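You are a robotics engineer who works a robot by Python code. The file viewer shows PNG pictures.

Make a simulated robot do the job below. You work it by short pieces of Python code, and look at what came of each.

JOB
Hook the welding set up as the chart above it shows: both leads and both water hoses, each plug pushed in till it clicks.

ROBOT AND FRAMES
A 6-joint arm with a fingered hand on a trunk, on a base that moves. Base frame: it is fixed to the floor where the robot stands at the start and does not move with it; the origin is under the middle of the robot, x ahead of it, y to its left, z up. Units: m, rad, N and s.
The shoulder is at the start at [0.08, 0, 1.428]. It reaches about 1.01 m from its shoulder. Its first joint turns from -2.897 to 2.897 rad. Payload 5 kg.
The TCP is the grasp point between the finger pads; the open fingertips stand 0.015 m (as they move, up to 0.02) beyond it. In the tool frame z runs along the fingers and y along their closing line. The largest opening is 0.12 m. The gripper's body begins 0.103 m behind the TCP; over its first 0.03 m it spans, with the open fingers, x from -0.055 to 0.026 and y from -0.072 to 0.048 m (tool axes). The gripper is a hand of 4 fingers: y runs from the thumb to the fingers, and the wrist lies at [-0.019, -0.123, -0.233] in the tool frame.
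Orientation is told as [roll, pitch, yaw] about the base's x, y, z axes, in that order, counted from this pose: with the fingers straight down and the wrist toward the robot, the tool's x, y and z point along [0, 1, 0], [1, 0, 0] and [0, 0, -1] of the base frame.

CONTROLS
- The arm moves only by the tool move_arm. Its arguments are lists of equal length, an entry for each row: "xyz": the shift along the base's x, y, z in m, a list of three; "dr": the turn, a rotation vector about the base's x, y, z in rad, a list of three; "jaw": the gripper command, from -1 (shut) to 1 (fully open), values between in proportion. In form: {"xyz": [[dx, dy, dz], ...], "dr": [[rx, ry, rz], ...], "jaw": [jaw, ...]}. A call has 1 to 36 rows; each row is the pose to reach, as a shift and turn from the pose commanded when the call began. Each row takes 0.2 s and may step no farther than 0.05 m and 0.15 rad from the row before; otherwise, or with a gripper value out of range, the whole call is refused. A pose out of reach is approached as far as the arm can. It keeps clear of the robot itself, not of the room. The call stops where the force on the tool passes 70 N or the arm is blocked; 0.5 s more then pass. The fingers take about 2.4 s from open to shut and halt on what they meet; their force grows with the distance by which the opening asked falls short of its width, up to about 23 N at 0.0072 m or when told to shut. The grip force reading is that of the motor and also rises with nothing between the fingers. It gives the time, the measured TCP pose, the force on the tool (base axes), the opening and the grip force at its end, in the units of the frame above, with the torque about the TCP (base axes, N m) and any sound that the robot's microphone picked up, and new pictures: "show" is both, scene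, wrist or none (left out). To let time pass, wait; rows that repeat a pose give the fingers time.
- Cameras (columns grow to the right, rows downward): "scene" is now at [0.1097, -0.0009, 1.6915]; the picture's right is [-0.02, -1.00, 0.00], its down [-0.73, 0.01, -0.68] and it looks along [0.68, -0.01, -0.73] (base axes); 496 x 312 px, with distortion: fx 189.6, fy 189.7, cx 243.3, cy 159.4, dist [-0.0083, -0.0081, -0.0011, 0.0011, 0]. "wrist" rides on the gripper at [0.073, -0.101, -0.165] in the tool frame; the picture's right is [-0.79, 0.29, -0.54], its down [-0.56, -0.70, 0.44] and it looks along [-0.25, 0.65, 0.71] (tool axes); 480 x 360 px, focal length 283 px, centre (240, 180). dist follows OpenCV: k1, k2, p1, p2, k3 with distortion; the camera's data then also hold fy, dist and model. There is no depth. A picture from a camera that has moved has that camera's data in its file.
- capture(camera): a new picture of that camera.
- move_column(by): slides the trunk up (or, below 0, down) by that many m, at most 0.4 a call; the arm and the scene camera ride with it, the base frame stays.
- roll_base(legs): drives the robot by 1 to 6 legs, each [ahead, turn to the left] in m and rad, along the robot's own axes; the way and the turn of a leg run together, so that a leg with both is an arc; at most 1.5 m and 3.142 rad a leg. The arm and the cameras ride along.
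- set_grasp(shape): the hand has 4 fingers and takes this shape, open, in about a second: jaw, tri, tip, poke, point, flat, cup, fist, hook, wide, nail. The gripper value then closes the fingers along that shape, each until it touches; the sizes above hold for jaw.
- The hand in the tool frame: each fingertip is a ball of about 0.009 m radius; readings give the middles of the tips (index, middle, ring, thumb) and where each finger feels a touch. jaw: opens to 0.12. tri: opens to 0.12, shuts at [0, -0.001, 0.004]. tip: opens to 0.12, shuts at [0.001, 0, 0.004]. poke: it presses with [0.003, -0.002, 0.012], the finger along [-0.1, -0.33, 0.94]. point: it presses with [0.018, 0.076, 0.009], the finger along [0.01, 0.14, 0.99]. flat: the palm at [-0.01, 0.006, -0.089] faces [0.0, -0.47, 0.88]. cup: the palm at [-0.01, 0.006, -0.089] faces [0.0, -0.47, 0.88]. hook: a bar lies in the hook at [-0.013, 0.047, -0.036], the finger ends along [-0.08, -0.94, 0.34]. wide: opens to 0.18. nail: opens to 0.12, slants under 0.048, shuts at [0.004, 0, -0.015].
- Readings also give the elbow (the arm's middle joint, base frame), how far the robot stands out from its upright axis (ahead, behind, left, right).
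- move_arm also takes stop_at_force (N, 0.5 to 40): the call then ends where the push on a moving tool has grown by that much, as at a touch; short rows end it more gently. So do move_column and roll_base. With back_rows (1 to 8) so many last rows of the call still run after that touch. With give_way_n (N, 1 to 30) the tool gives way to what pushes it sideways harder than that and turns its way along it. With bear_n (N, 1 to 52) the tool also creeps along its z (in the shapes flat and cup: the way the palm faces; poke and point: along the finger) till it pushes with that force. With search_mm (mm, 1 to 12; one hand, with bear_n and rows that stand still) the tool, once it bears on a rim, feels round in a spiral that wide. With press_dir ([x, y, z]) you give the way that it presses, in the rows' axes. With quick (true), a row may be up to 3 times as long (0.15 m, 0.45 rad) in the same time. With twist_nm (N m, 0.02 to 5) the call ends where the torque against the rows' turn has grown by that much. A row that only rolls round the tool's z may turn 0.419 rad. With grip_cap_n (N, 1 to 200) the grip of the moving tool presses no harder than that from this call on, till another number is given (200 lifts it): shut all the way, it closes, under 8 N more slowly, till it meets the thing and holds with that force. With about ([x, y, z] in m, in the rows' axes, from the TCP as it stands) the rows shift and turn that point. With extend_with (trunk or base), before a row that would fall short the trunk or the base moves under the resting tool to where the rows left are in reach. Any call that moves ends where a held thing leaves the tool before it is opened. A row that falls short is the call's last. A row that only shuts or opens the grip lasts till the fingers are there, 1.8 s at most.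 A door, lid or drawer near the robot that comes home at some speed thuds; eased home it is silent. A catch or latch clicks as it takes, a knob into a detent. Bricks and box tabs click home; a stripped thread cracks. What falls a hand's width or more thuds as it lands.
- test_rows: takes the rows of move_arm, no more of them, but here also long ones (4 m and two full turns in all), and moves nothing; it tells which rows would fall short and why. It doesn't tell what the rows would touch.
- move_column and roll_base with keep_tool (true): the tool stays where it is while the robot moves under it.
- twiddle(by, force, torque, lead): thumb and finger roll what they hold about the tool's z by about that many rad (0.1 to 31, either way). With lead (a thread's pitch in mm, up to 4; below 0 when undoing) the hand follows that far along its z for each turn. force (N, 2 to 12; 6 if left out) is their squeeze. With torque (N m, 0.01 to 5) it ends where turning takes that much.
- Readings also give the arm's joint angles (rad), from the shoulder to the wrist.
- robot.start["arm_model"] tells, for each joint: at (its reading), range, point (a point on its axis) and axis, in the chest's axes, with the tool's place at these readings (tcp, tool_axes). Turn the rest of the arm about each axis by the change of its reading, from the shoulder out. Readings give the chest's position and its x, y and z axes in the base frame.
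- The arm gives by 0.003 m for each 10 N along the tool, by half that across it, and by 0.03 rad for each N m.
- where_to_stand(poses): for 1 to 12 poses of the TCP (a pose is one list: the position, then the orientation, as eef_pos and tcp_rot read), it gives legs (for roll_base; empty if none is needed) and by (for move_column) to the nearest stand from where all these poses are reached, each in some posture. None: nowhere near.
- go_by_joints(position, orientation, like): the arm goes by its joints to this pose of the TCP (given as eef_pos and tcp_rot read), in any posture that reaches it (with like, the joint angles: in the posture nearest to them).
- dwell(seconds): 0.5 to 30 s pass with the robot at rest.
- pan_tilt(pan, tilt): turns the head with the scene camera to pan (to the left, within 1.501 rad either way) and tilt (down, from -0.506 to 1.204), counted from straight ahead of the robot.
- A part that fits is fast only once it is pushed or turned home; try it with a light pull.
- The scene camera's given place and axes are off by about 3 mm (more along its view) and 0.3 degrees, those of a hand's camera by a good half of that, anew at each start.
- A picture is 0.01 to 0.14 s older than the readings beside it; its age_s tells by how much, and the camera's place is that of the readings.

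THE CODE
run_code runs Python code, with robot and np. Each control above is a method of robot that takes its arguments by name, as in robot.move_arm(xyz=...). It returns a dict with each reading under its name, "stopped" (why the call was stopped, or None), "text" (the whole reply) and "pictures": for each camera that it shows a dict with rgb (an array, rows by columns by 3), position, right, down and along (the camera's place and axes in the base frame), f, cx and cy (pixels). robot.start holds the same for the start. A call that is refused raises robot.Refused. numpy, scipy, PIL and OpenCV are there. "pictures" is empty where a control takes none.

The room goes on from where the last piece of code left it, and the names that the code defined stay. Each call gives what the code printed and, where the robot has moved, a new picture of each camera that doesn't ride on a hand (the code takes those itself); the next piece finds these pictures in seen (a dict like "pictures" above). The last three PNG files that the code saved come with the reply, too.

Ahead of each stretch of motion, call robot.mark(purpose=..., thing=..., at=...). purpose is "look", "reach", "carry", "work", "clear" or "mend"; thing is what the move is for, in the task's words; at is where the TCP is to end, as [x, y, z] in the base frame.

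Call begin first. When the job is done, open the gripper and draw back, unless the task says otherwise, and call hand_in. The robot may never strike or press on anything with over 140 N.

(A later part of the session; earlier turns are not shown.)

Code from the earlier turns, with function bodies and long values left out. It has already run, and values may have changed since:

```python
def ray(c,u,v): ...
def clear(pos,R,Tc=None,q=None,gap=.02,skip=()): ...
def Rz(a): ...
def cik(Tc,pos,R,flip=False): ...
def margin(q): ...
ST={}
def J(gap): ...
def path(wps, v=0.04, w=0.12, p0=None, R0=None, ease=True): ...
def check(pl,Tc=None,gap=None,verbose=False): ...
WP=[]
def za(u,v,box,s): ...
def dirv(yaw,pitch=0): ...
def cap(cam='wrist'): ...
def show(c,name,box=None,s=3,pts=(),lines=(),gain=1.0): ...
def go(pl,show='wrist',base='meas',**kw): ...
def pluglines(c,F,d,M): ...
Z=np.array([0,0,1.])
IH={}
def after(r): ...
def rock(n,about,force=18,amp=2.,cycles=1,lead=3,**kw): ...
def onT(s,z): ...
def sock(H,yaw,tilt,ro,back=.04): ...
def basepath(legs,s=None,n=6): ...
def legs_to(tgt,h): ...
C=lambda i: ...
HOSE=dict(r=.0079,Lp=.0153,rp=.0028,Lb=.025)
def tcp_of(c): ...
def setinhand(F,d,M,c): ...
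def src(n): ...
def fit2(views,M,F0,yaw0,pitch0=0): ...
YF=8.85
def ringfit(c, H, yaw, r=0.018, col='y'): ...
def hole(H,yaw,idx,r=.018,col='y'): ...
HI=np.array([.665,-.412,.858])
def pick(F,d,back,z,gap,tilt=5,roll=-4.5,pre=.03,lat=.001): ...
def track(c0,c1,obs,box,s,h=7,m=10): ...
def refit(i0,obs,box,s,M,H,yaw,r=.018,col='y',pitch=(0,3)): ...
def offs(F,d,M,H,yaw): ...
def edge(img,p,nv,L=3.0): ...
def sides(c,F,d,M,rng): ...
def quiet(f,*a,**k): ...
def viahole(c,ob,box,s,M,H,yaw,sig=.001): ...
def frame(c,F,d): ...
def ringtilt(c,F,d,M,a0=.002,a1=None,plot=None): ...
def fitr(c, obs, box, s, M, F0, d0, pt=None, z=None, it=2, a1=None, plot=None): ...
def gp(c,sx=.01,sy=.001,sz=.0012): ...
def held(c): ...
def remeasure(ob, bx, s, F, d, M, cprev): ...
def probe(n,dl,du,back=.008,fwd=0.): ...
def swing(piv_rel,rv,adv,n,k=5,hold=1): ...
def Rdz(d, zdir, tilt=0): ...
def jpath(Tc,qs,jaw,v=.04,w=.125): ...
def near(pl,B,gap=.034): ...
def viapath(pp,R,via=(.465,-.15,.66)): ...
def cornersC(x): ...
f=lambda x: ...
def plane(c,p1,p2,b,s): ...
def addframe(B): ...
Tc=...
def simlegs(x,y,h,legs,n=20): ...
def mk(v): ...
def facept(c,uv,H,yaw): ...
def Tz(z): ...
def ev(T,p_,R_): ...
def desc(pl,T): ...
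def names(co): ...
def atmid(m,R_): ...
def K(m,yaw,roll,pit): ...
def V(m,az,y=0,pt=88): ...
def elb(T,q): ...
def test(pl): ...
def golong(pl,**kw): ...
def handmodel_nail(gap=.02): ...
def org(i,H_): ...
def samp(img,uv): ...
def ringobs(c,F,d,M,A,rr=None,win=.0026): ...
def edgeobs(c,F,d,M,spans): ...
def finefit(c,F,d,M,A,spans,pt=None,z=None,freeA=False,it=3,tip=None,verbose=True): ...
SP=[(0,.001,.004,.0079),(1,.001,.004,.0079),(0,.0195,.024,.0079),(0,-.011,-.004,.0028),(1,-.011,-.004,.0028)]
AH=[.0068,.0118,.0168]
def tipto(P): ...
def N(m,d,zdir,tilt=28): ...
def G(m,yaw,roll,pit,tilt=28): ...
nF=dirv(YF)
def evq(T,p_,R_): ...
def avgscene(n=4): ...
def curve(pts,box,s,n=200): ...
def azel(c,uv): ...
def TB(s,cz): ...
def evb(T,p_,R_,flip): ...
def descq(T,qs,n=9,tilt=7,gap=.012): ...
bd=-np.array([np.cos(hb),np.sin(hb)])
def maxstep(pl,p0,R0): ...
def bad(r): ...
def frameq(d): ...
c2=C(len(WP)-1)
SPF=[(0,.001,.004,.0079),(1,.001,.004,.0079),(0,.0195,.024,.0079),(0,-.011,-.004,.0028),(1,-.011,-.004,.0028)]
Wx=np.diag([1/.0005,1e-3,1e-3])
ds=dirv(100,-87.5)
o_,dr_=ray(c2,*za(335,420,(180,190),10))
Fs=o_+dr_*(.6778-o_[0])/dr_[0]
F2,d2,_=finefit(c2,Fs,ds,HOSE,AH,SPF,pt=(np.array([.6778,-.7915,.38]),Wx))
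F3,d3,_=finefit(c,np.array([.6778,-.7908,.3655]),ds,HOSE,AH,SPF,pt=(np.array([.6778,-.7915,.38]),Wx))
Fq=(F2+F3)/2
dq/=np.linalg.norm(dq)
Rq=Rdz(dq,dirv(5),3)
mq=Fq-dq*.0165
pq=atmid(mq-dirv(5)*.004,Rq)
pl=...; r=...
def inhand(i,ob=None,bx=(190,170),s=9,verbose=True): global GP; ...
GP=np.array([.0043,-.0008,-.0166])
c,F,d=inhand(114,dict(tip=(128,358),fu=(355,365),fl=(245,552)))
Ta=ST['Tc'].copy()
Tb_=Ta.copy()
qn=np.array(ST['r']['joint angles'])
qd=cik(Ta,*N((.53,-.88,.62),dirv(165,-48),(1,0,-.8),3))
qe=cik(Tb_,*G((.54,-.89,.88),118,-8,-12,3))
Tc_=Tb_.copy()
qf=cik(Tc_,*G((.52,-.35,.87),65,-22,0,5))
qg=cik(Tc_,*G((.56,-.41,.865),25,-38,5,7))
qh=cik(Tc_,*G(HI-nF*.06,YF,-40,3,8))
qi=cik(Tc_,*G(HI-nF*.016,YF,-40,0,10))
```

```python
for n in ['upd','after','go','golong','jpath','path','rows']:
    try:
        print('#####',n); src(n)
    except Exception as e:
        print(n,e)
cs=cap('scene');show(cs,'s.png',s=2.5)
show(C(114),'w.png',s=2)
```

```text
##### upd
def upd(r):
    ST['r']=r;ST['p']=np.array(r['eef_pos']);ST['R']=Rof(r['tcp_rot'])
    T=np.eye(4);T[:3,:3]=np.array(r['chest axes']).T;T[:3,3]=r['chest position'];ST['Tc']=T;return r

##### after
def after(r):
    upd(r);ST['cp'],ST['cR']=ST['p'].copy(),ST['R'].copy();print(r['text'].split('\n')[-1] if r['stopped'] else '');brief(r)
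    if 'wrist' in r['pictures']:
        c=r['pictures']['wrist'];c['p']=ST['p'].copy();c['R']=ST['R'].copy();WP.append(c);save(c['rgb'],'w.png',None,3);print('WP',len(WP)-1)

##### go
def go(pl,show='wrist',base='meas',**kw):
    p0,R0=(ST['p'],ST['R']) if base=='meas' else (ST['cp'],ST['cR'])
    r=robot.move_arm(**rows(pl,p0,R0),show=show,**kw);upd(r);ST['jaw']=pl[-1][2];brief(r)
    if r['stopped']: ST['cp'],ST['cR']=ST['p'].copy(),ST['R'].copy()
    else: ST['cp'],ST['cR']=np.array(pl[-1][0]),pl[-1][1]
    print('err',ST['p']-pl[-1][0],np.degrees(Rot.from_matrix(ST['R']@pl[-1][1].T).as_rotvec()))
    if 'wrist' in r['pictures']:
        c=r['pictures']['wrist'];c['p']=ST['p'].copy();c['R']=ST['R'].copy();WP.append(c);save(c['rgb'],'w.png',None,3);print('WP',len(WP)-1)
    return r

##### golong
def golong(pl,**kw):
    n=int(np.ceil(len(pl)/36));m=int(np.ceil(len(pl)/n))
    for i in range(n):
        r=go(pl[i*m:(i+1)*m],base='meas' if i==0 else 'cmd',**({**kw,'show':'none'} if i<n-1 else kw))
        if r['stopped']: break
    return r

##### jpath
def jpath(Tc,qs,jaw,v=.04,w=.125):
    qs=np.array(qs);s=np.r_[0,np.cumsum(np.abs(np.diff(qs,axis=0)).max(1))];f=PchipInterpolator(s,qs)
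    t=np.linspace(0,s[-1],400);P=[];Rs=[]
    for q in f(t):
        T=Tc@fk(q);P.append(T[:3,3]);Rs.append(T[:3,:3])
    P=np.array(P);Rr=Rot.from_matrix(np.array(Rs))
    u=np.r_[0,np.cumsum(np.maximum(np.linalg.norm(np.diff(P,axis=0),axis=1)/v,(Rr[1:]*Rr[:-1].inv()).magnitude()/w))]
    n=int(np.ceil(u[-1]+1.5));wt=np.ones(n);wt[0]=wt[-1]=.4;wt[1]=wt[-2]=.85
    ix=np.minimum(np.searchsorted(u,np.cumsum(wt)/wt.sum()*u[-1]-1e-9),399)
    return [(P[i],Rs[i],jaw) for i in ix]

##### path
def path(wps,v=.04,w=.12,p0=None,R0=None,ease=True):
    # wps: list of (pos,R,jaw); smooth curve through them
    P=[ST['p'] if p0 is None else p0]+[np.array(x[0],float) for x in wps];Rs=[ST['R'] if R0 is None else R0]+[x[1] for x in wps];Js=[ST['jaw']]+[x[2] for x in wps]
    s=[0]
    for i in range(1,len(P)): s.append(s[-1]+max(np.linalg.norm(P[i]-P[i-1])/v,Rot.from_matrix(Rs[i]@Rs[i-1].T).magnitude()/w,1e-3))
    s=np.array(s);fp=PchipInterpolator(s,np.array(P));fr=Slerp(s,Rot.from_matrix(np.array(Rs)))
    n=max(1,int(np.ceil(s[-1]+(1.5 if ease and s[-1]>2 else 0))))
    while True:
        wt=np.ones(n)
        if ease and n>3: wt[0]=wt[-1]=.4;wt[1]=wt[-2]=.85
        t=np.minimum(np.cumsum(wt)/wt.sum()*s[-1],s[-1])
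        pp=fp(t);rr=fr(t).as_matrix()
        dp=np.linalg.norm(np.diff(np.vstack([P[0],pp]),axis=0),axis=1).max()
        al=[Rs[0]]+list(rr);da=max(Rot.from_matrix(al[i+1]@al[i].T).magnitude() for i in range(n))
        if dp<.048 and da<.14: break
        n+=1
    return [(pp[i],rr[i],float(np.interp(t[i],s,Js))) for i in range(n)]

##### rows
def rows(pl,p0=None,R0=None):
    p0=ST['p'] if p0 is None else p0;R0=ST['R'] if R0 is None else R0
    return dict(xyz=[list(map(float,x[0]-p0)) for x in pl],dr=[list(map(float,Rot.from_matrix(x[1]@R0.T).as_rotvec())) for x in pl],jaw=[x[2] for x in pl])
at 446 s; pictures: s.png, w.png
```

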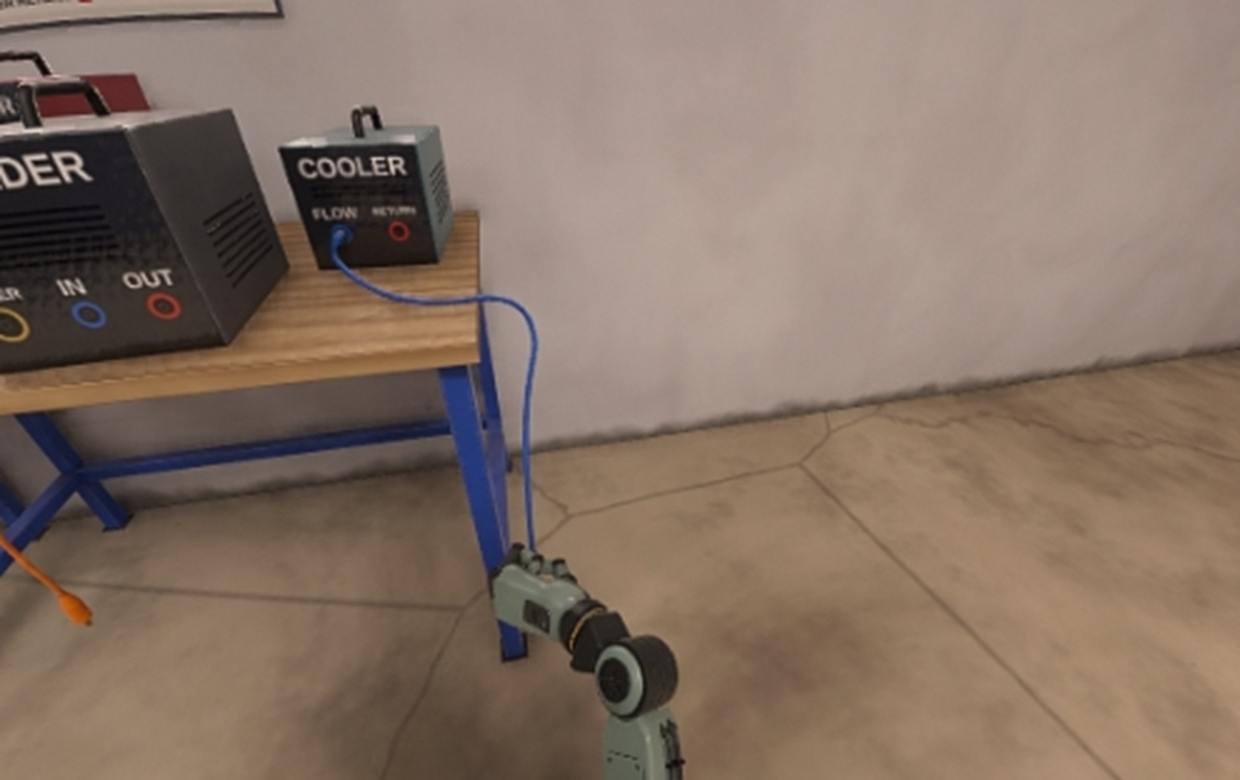

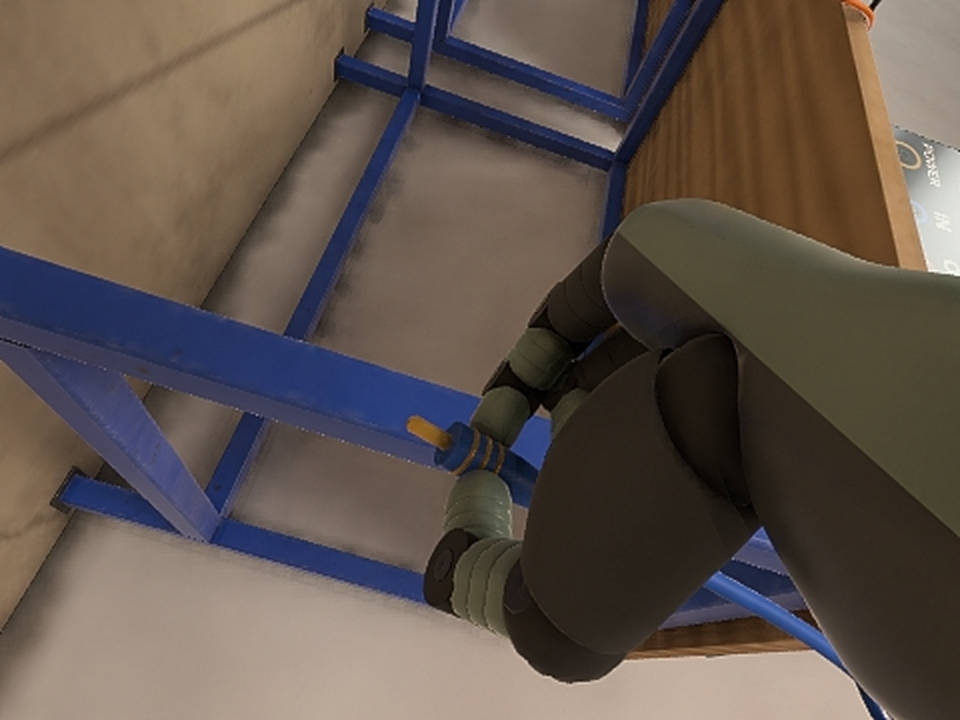

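```python
robot.mark(purpose='carry',thing='blue water hose plug to FEEDER IN',at=[0.61,-0.42,0.86])
r=robot.move_column(by=0.17);after(r)
q0=np.array(r['joint angles'])
pl=jpath(ST['Tc'],[q0,qd],-1,v=.035,w=.11);check(pl);ok=test(pl);print(pl[-1][0],qd)
if ok and not r['stopped']:
    r=go(pl,show='wrist')
print(r['text'])
```

```text
{'stopped': None, 'time': 448.2, 'eef_pos': [0.5813, -0.871, 0.639], 'force': [-0.2, 0.3, -0.4], 'torque': [0.01, -0.01, 0.04], 'finger_gap': 0.0096, 'grasp_force': 23.6, 'touch': [[0.0053, 0.0063, -0.0154], None, None, [0.0041, -0.0089, -0.018]]}
tips [0.0047, 0.0125, -0.0157] [0.003, -0.0156, -0.0165] q [-1.454, -0.021, 0.0, 2.203, 0.827, -1.042, -1.941]
rows 6 joint margin 0.33 at 5 clear (0.118, 'curl', 'table') at 0 max dq 0.10 end q [-1.4   0.1   0.    2.24  0.76 -1.5  -1.53]
every row is in reach
[ 0.5433 -0.8817  0.6114] [-1.4004  0.0996  0.      2.2373  0.76   -1.5002 -1.5305]
{'stopped': None, 'time': 450.2, 'eef_pos': [0.5425, -0.8826, 0.6135], 'force': [0.1, -0.7, -0.3], 'torque': [0.01, -0.02, 0.04], 'finger_gap': 0.0097, 'grasp_force': 22.6, 'touch': [[0.0052, 0.0059, -0.0161], None, None, [0.0036, -0.0095, -0.0171]], "joints allow a turn about the tool's z of": [1.222, -0.698]}
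tips [0.0047, 0.0125, -0.0157] [0.003, -0.0156, -0.0165] q [-1.395, 0.096, 0.0, 2.243, 0.763, -1.499, -1.538]
err [-0.0008 -0.0009  0.0021] [-0.0984 -0.5106 -0.1245]
WP 115
time: 450.2
eef_pos: [0.5425, -0.8826, 0.6135]
tcp_rot: [-0.805, -0.135, 1.46]
force: [0.1, -0.7, -0.3]
torque: [0.01, -0.02, 0.04]
finger_gap: 0.0097
grasp_force: 22.6
shape: nail
fingertips: [[0.0047, 0.0125, -0.0157], [-0.011, -0.0033, -0.0694], [-0.0325, -0.005, -0.0781], [0.003, -0.0156, -0.0165]]
touch: [[0.0052, 0.0059, -0.0161], -, -, [0.0036, -0.0095, -0.0171]]
joint angles: [-1.395, 0.096, 0.0, 2.243, 0.763, -1.499, -1.538]
elbow: [0.1071, -0.9708, 0.5624]
joints allow a turn about the tool's z of: [1.222, -0.698]
trunk travel left (down, up): [-0.244, 0.596]
robot x, y, heading: [0.0227, -0.8802, -1.536]
stands out: [0.296, 0.296, 0.532, 0.338]
chest position: [0.0255, -0.882, 0.9635]
chest axes: [[0.0335, -0.9994, 0.0], [0.9994, 0.0335, -0.0001], [0.0001, 0.0, 1.0]]
head pan, tilt: [1.4, 0.599]
at 450 s; pictures: scene, w.png
```

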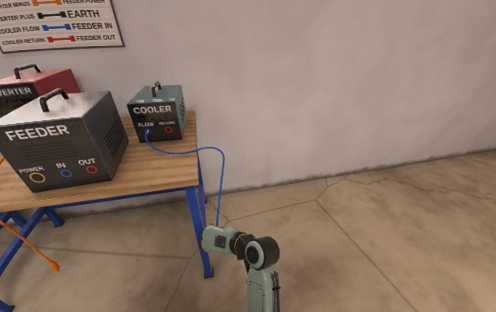

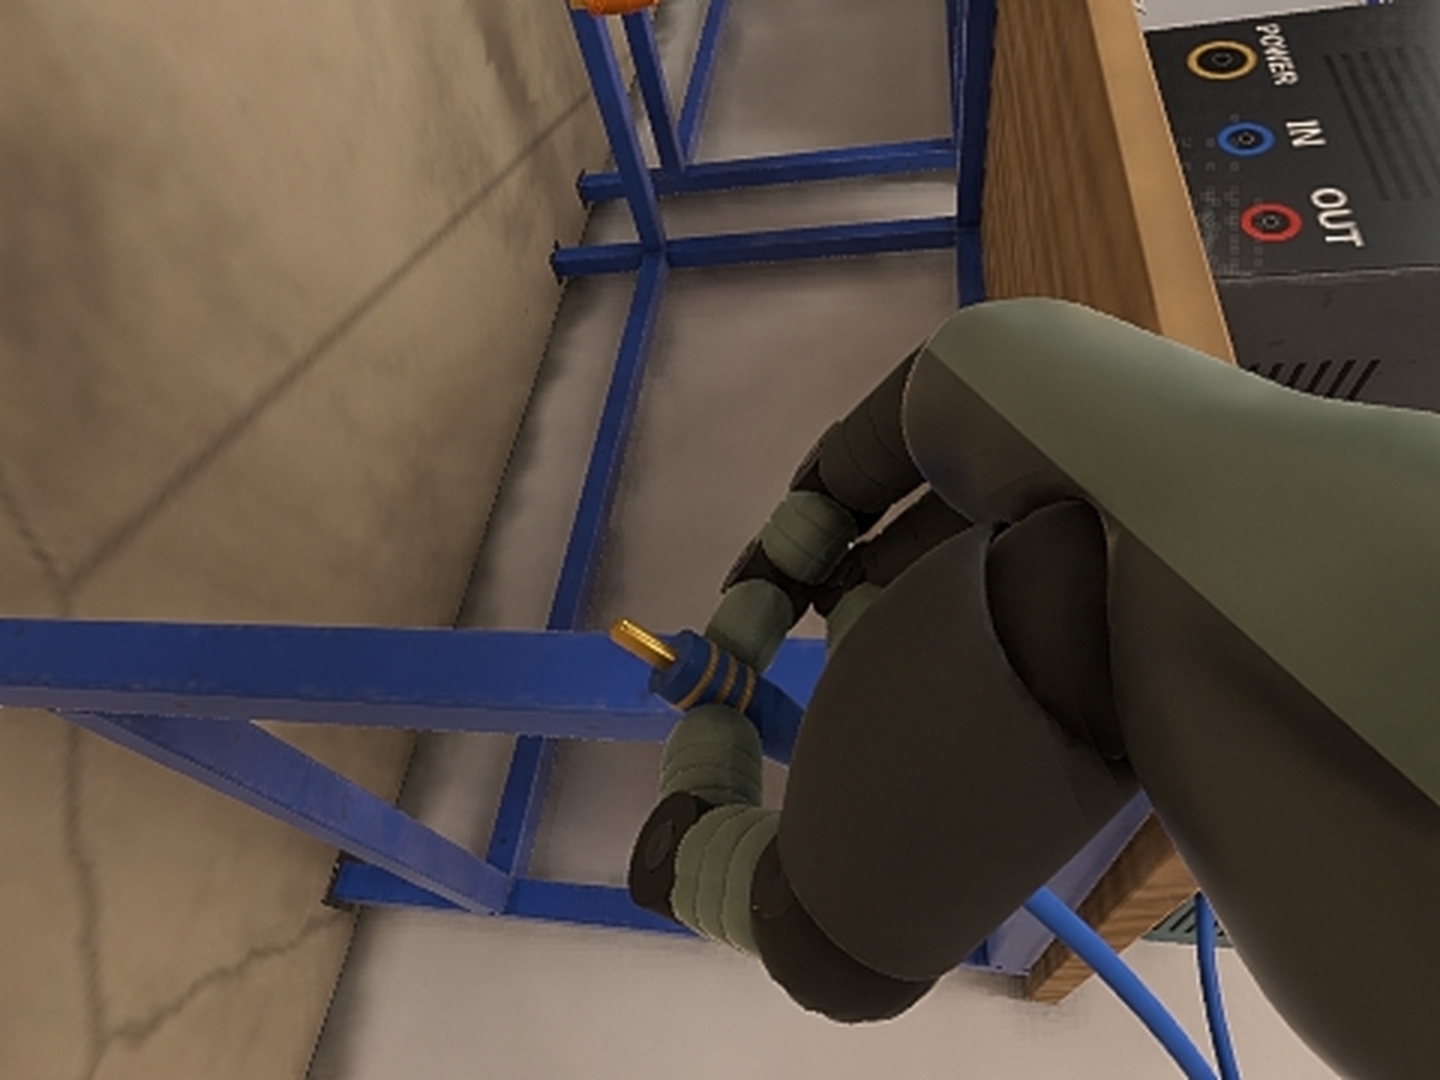

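```python
r=robot.move_column(by=0.27);after(r)
q0=np.array(r['joint angles'])
cs=cap('scene');show(cs,'s.png',s=2.5)
pl=jpath(ST['Tc'],[q0,qe],-1,v=.035,w=.11);check(pl);ok=test(pl);print(pl[-1][0],qe)
tc=r['touch'];print(tc)
if ok and not r['stopped'] and r['finger_gap']>0.008:
    r=go(pl,show='wrist')
cs=cap('scene');show(cs,'s2.png',s=2.5)
```

```text
{'stopped': None, 'time': 454.4, 'eef_pos': [0.5432, -0.8827, 0.8812], 'force': [0.3, -0.7, -0.2], 'torque': [0.03, 0.04, -0.02], 'finger_gap': 0.0097, 'grasp_force': 23.1, 'touch': [[0.0054, 0.0066, -0.0162], None, None, [0.0039, -0.0094, -0.0164]]}
tips [0.0047, 0.0125, -0.0157] [0.003, -0.0156, -0.0165] q [-1.396, 0.096, 0.0, 2.243, 0.761, -1.499, -1.536]
rows 12 joint margin 0.32 at 0 clear (0.127, 'knuck', 'table') at 10 max dq 0.11 end q [-1.55  0.22  0.    2.22  0.23 -1.67 -0.43]
every row is in reach
[ 0.5446 -0.8946  0.865 ] [-1.5522  0.2178  0.      2.2228  0.2312 -1.6684 -0.4297]
[[0.0054, 0.0066, -0.0162], None, None, [0.0039, -0.0094, -0.0164]]
{'stopped': None, 'time': 457.3, 'eef_pos': [0.5435, -0.8941, 0.8669], 'force': [0.0, -0.3, -0.3], 'torque': [0.03, 0.0, 0.05], 'finger_gap': 0.01, 'grasp_force': 23.2, 'touch': [[0.0038, 0.0064, -0.0151], None, None, [0.0034, -0.0097, -0.0157]], "joints allow a turn about the tool's z of": [1.571, -0.873]}
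tips [0.0042, 0.0119, -0.0159] [0.004, -0.0169, -0.0162] q [-1.553, 0.222, 0.0, 2.225, 0.232, -1.679, -0.426]
err [-0.0011  0.0005  0.0019] [ 0.1136  0.2943 -0.0617]
WP 116
at 457 s; pictures: scene, s.png, w.png, s2.png
```

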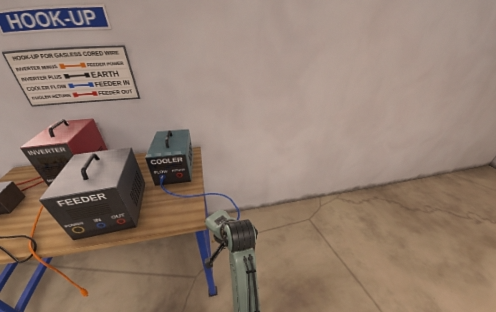

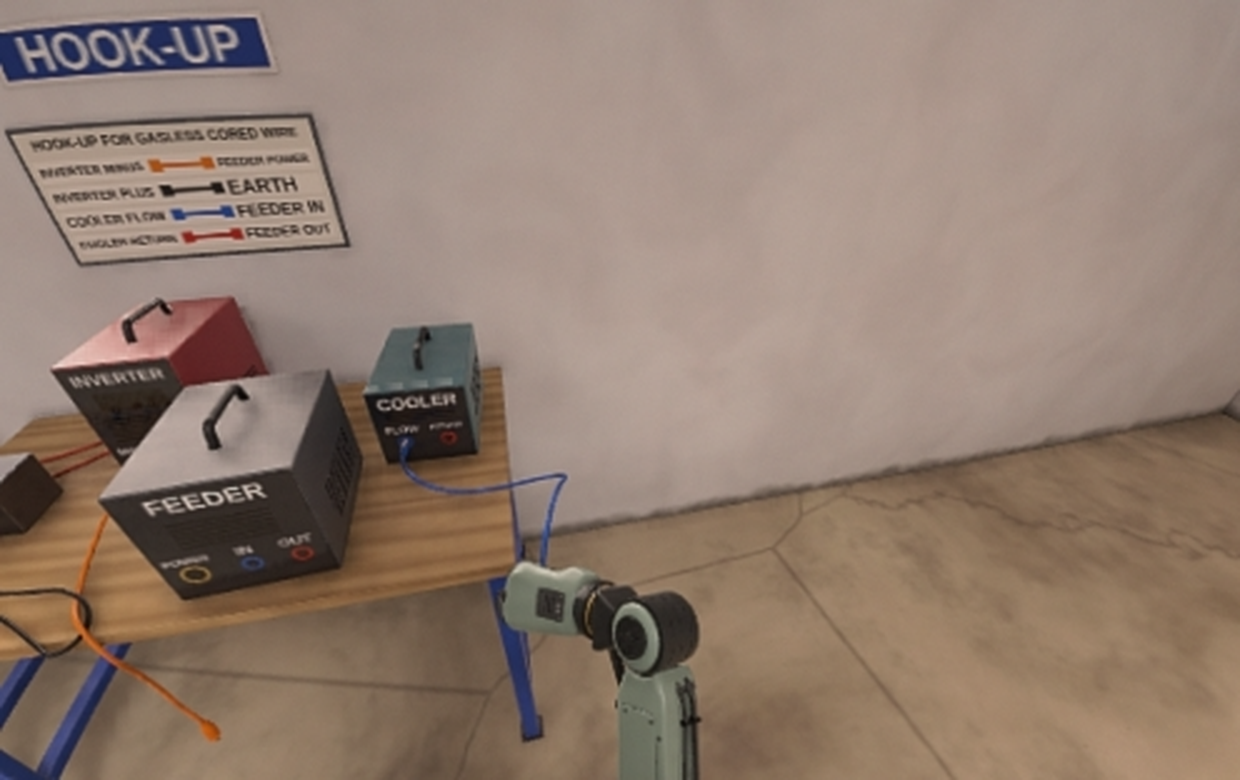

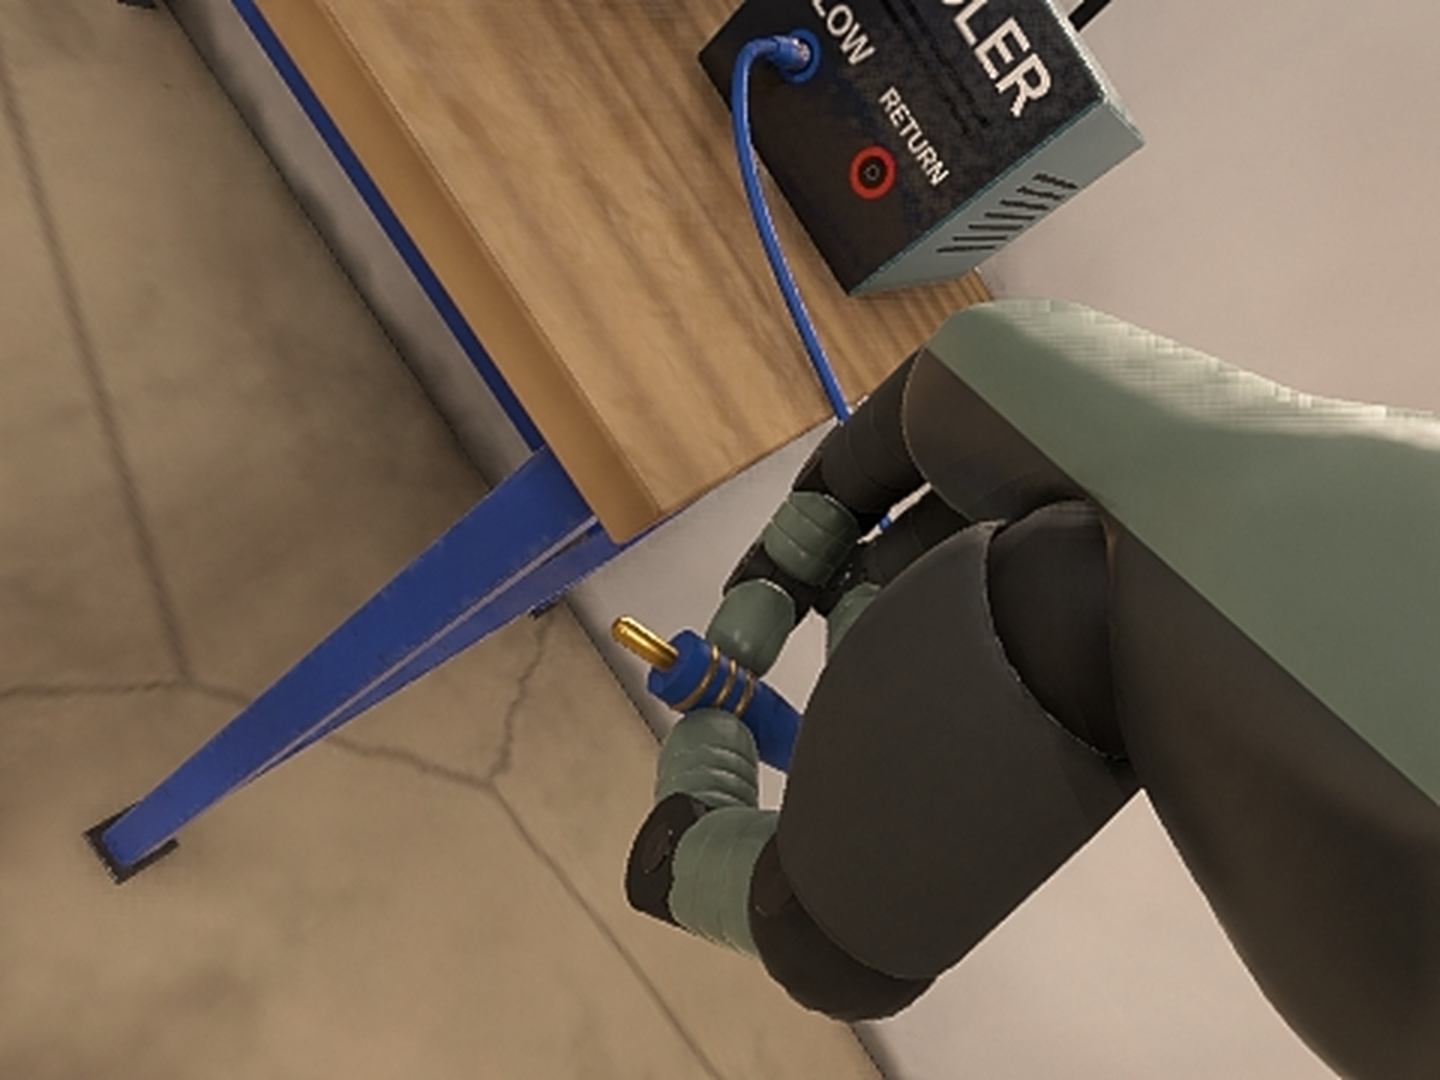

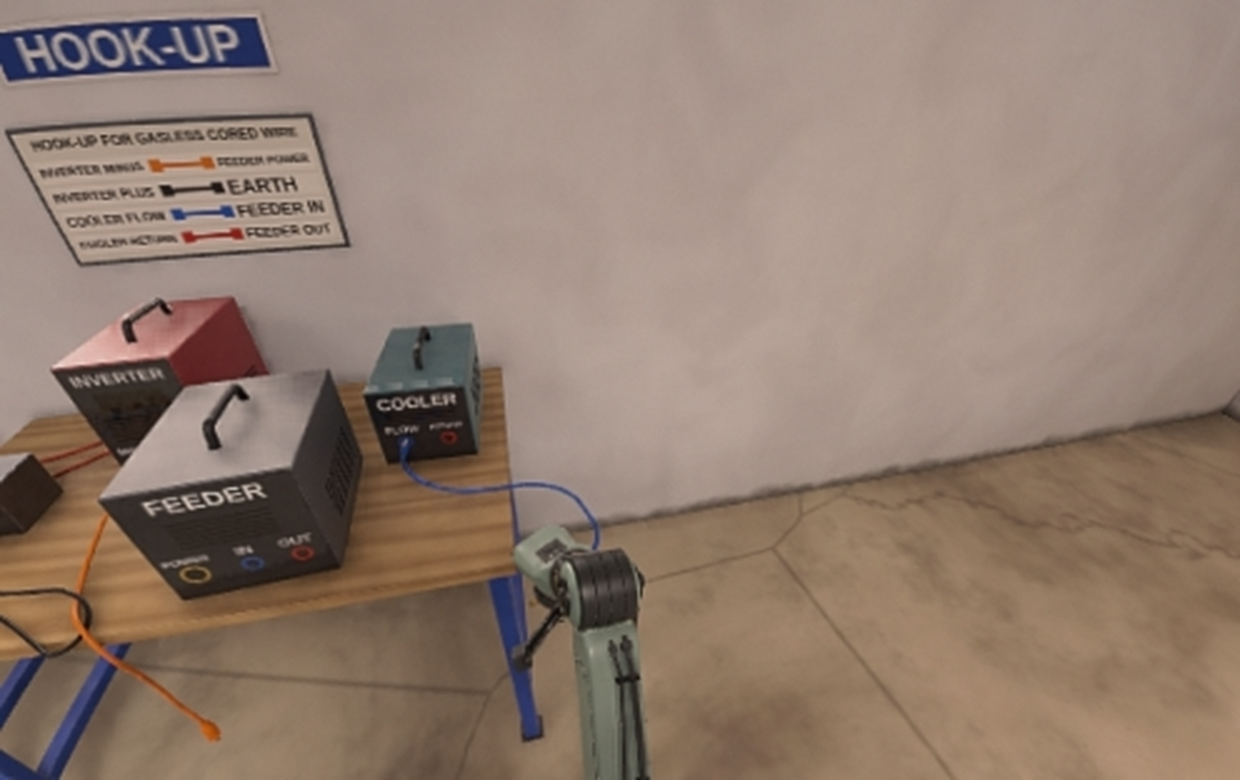

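```python
c,F,d=inhand(116);print(IH)
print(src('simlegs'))
print(qf,qg,qh,qi)
print(Tc_)
```

```text
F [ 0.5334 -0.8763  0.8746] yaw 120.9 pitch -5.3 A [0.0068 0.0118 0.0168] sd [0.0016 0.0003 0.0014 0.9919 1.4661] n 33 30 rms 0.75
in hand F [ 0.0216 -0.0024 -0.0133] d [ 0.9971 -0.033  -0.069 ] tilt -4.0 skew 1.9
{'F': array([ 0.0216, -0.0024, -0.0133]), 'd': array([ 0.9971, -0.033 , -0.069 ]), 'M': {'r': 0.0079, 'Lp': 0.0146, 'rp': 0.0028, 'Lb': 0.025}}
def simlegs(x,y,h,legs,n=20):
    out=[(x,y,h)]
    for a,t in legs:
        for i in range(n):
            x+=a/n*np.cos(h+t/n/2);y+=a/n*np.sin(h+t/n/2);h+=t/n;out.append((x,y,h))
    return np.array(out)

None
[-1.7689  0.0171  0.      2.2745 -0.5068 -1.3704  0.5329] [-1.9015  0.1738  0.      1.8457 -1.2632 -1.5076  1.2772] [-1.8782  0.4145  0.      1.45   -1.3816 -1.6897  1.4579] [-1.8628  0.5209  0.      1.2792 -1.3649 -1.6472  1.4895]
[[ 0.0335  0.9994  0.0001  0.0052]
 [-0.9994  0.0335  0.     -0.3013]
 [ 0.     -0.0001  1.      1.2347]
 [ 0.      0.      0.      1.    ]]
at 457 s; pictures: none, as the robot has not moved
```

```python
r=robot.roll_base(legs=[[-0.56,0]],stop_at_force=5);after(r);print(r['text'])
c=cap();show(c,'w.png',s=2)
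cs=cap('scene');show(cs,'s.png',s=2.5)
```

```text
{'stopped': None, 'time': 468.7, 'eef_pos': [0.5259, -0.3399, 0.8661], 'force': [-0.2, -0.3, -0.8], 'torque': [0.0, 0.0, -0.01], 'finger_gap': 0.0091, 'grasp_force': 23.0, 'touch': [[0.0059, 0.0068, -0.0153], None, None, [0.0059, -0.0083, -0.0172]]}
tips [0.0052, 0.0127, -0.0152] [0.0071, -0.0167, -0.0168] q [-1.553, 0.22, 0.0, 2.225, 0.23, -1.677, -0.428]
time: 468.7
eef_pos: [0.5259, -0.3399, 0.8661]
tcp_rot: [-0.158, -0.133, 0.513]
force: [-0.2, -0.3, -0.8]
torque: [0.0, 0.0, -0.01]
finger_gap: 0.0091
grasp_force: 23.0
shape: nail
fingertips: [[0.0052, 0.0127, -0.0152], [-0.011, -0.0033, -0.0694], [-0.0325, -0.005, -0.0781], [0.0071, -0.0167, -0.0168]]
touch: [[0.0059, 0.0068, -0.0153], -, -, [0.0059, -0.0083, -0.0172]]
joint angles: [-1.553, 0.22, 0.0, 2.225, 0.23, -1.677, -0.428]
elbow: [0.1365, -0.401, 0.8426]
trunk travel left (down, up): [-0.513, 0.327]
robot x, y, heading: [0.0074, -0.3257, -1.543]
stands out: [0.296, 0.296, 0.569, 0.338]
chest position: [0.009, -0.3235, 1.2343]
chest axes: [[0.0289, -0.9996, 0.0004], [0.9996, 0.0289, -0.0002], [0.0002, 0.0004, 1.0]]
head pan, tilt: [1.4, 0.599]
WP 117
at 469 s; pictures: scene, w.png, s.png
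```

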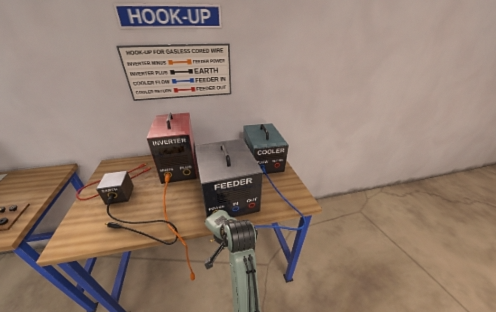

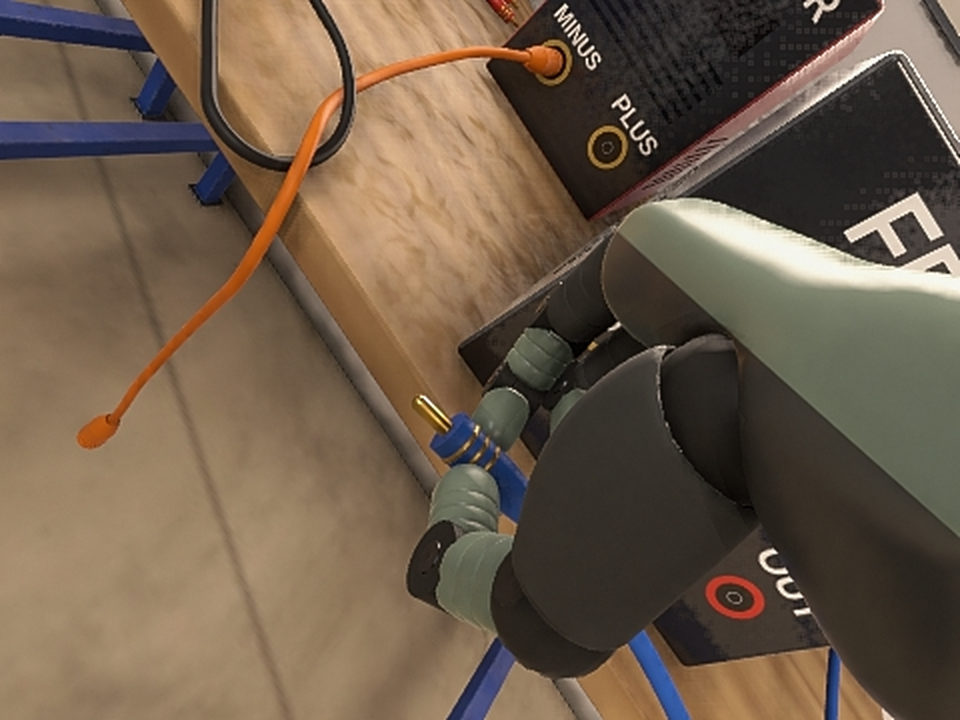

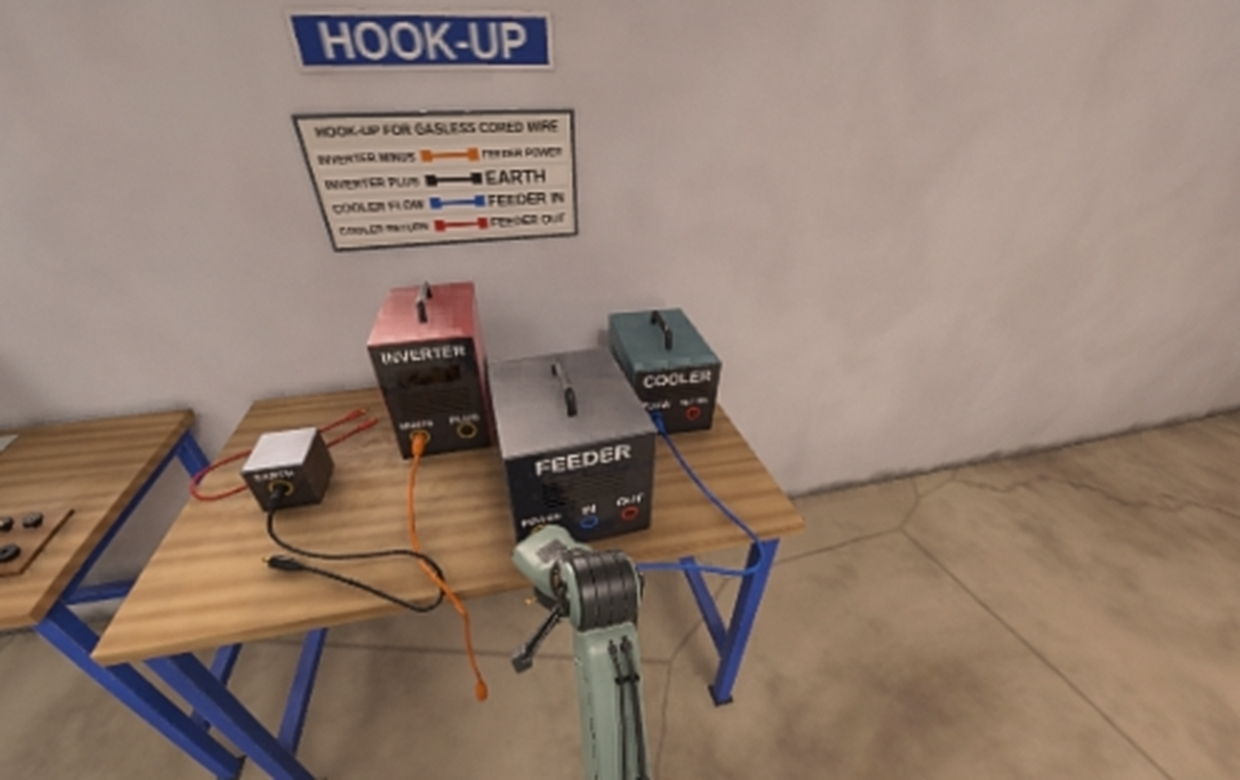

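```python
c,F,d=inhand(117)
show(c,'w.png',(190,170,290,280),8,lines=pluglines(F,d,HOSE))
Tc=ST['Tc']
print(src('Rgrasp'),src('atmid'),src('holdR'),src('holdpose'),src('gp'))
for nm,P in [('f',G((.52,-.37,.87),65,-22,0,5)),('g',G((.555,-.42,.865),25,-38,5,7)),('h',G(HI-nF*.06,YF,-40,3,8))]:
    q=cik(Tc,*P);print(nm,q.round(2),margin(q),clear(P[0],P[1],Tc,q,gap=.02)[:2])
```

```text
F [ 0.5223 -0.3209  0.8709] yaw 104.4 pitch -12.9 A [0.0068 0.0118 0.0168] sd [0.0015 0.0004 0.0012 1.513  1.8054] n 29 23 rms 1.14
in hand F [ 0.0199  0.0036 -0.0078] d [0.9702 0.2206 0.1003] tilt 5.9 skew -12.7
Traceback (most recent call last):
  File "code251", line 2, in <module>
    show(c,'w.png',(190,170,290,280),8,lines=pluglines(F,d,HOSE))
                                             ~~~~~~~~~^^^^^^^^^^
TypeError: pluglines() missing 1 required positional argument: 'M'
at 469 s; pictures: none, as the robot has not moved
```

```python
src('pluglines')
show(c,'w.png',(190,170,290,280),8,lines=pluglines(c,F,d,HOSE))
Tc=ST['Tc']
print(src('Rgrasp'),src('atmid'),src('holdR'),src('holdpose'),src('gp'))
for nm,P in [('f',G((.52,-.37,.87),65,-22,0,5)),('g',G((.555,-.42,.865),25,-38,5,7)),('h',G(HI-nF*.06,YF,-40,3,8))]:
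    q=cik(Tc,*P);print(nm,q.round(2),margin(q),clear(P[0],P[1],Tc,q,gap=.02)[:2])
```

```text
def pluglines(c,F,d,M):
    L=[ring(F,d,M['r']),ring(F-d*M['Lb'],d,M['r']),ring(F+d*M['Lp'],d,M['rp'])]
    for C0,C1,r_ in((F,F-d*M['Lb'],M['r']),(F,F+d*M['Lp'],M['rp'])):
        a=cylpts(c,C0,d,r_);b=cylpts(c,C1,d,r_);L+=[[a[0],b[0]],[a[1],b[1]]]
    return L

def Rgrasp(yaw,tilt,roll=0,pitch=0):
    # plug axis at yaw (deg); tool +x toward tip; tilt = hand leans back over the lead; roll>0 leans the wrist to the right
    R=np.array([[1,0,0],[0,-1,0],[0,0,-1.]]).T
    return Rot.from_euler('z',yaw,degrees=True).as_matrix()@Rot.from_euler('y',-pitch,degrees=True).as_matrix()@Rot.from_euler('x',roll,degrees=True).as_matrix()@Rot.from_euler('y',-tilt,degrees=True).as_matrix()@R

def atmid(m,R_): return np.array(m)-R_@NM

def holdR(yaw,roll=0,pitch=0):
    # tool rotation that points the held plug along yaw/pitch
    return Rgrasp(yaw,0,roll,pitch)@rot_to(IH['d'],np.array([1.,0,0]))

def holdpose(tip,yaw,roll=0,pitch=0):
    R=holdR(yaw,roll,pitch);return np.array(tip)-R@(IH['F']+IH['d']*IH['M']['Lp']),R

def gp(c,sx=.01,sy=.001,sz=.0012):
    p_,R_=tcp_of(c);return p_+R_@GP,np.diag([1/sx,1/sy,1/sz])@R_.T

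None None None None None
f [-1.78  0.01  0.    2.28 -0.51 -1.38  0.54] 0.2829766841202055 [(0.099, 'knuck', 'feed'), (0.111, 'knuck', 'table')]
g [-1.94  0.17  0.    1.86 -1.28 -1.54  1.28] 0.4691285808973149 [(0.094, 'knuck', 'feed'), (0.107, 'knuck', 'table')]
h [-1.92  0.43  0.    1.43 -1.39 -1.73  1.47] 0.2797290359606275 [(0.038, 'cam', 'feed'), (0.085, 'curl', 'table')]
at 469 s; pictures: w.png
```

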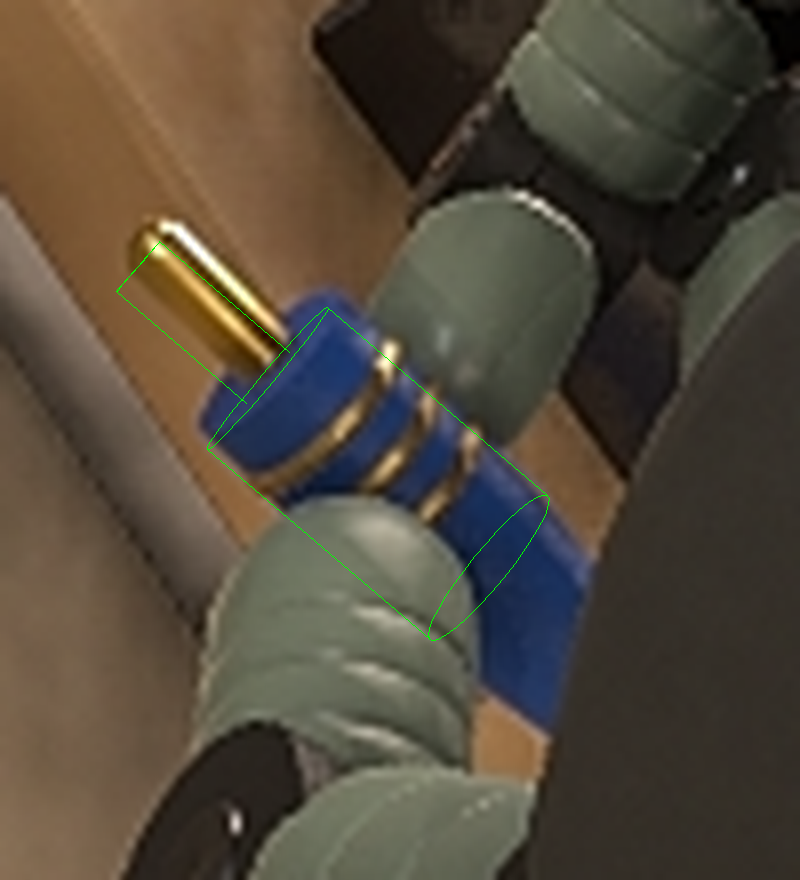

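```python
def multifit(i,M=HOSE,A=None,S=None,tip=None,tilts=(-35,-25,-15,-5,5,15),skews=(-15,-5,5,15),gpt=None,L=.016,top=4):
    global GP
    A=AH if A is None else A;S=SP if S is None else S
    if gpt is not None: GP=np.array(gpt)
    c=C(i);p_,R_=tcp_of(c);out=[]
    import io,contextlib
    for t in tilts:
        for sk in skews:
            dt=np.array([np.cos(np.radians(t))*np.cos(np.radians(sk)),-np.cos(np.radians(t))*np.sin(np.radians(sk)),np.sin(np.radians(t))])
            F0=p_+R_@(GP+dt*L);d0=R_@dt
            b=io.StringIO()
            try:
                with contextlib.redirect_stdout(b): F,d,_=finefit(c,F0,d0,M,A,S,pt=gp(c),tip=tip,it=4)
            except Exception as e: continue
            s=b.getvalue().split();rms=float(s[-1]);n=int(s[-4])+int(s[-3])
            out.append((rms,n,F,d))
    out.sort(key=lambda x:x[0]-x[1]*.01)
    for rms,n,F,d in out[:top]:
        Ft=R_.T@(F-p_);dt=R_.T@d;print(rms,n,Ft,dt,'tilt %.1f skew %.1f'%(np.degrees(np.arcsin(dt[2])),-np.degrees(np.arctan2(dt[1],dt[0]))))
    return c,out[0][2],out[0][3]
c,F,d=multifit(117,gpt=(.0059,-.0008,-.0162))
setinhand(F,d,HOSE,c)
show(c,'w.png',(190,170,290,280),8,lines=pluglines(c,F,d,HOSE))
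print(np.degrees(np.arctan2(d[1],d[0])),np.degrees(np.arcsin(d[2])))
```

```text
code29:6: RuntimeWarning: invalid value encountered in sqrt
  k=r/D;s=np.sqrt(1-k*k)
0.21 30 [ 0.0037  0.0072 -0.004 ] [-0.1777  0.5315  0.8282] tilt 55.9 skew -108.5
0.61 64 [ 0.0235  0.0006 -0.0146] [ 0.9851  0.1381 -0.1025] tilt -5.9 skew -8.0
0.62 64 [ 0.0237  0.0004 -0.0149] [ 0.9862  0.122  -0.1118] tilt -6.4 skew -7.1
0.5 30 [-0.0055  0.0123  0.0054] [ 0.4094 -0.4707 -0.7815] tilt -51.4 skew 49.0
in hand F [ 0.0037  0.0072 -0.004 ] d [-0.1777  0.5315  0.8282] tilt 102.1 skew -32.1
3.355951846820095 -45.420400332528345
at 469 s; pictures: w.png
```

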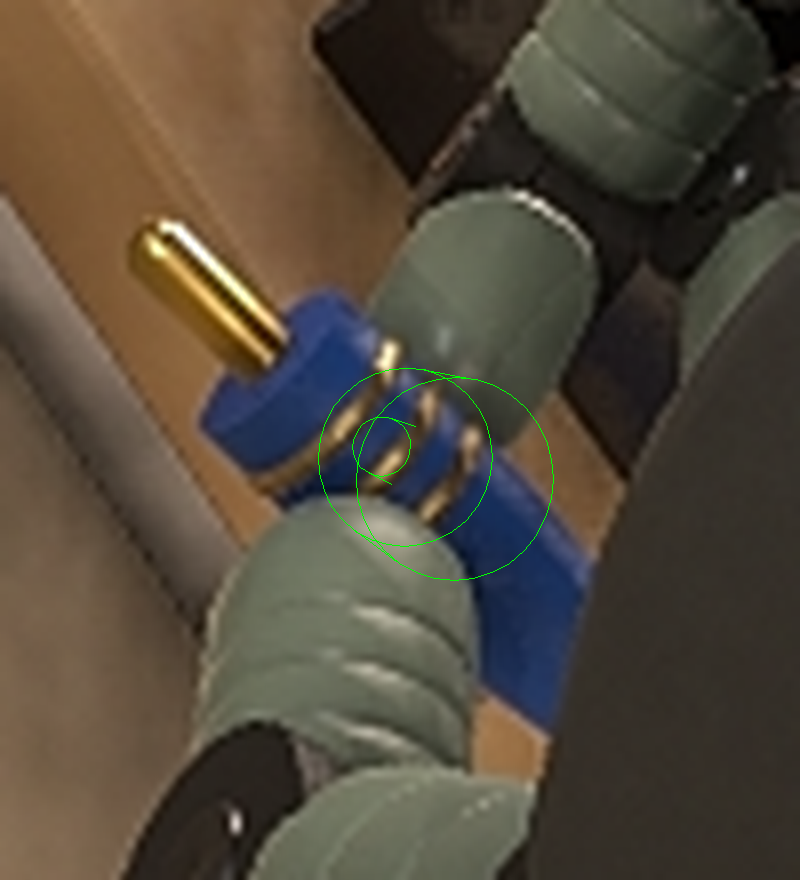

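```python
def multifit(i,M=HOSE,A=None,S=None,tip=None,tilts=(-25,-15,-5,5,15),skews=(-15,-5,5,15),gpt=None,L=.017,top=3):
    global GP
    A=AH if A is None else A;S=SP if S is None else S
    if gpt is not None: GP=np.array(gpt)
    c=C(i);p_,R_=tcp_of(c);out=[]
    import io,contextlib,warnings
    for t in tilts:
        for sk in skews:
            dt=np.array([np.cos(np.radians(t))*np.cos(np.radians(sk)),-np.cos(np.radians(t))*np.sin(np.radians(sk)),np.sin(np.radians(t))])
            F0=p_+R_@(GP+dt*L);d0=R_@dt
            b=io.StringIO()
            try:
                with contextlib.redirect_stdout(b),warnings.catch_warnings():
                    warnings.simplefilter('ignore');F,d,_=finefit(c,F0,d0,M,A,S,pt=gp(c),tip=tip,it=4)
            except Exception as e: continue
            s=b.getvalue().split();rms=float(s[-1]);n=int(s[-4])+int(s[-3])
            if (R_.T@d)[0]>.6: out.append((rms,n,F,d))
    out.sort(key=lambda x:x[0]-x[1]*.03)
    for rms,n,F,d in out[:top]:
        Ft=R_.T@(F-p_);dt=R_.T@d;print(rms,n,Ft,dt,'tilt %.1f skew %.1f'%(np.degrees(np.arcsin(dt[2])),-np.degrees(np.arctan2(dt[1],dt[0]))))
    setinhand(out[0][2],out[0][3],M,c)
    return c,out[0][2],out[0][3]
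def touchmid():
    t=ST['r']['touch'];return (np.array(t[0])+np.array(t[3]))/2
c,F,d=multifit(117,gpt=(.0059,-.0008,-.0162))
show(c,'w0.png',(190,170,290,280),8,lines=pluglines(c,F,d,HOSE))
Tc=ST['Tc'];q0=np.array(ST['r']['joint angles'])
qf=cik(Tc,*G((.52,-.385,.87),65,-22,0,5));qg=cik(Tc,*G((.55,-.425,.865),25,-38,5,7))
pl=jpath(Tc,[q0,qf,qg],-1,v=.03,w=.09);check(pl);ok=test(pl)
```

```text
0.61 65 [ 0.0236  0.0005 -0.0148] [ 0.9858  0.1309 -0.1049] tilt -6.0 skew -7.6
0.62 64 [ 0.0235  0.0006 -0.0146] [ 0.9852  0.1371 -0.1032] tilt -5.9 skew -7.9
0.81 60 [ 0.0244 -0.0006 -0.0166] [ 0.9931  0.0687 -0.0952] tilt -5.5 skew -4.0
in hand F [ 0.0236  0.0005 -0.0148] d [ 0.9858  0.1309 -0.1049] tilt -6.1 skew -7.5
rows 21 joint margin 0.27 at 10 clear (0.078, 'curl', 'feed') at 0 max dq 0.10 end q [-1.93  0.15  0.    1.88 -1.28 -1.53  1.28]
every row is in reach
at 469 s; pictures: scene, w0.png
```

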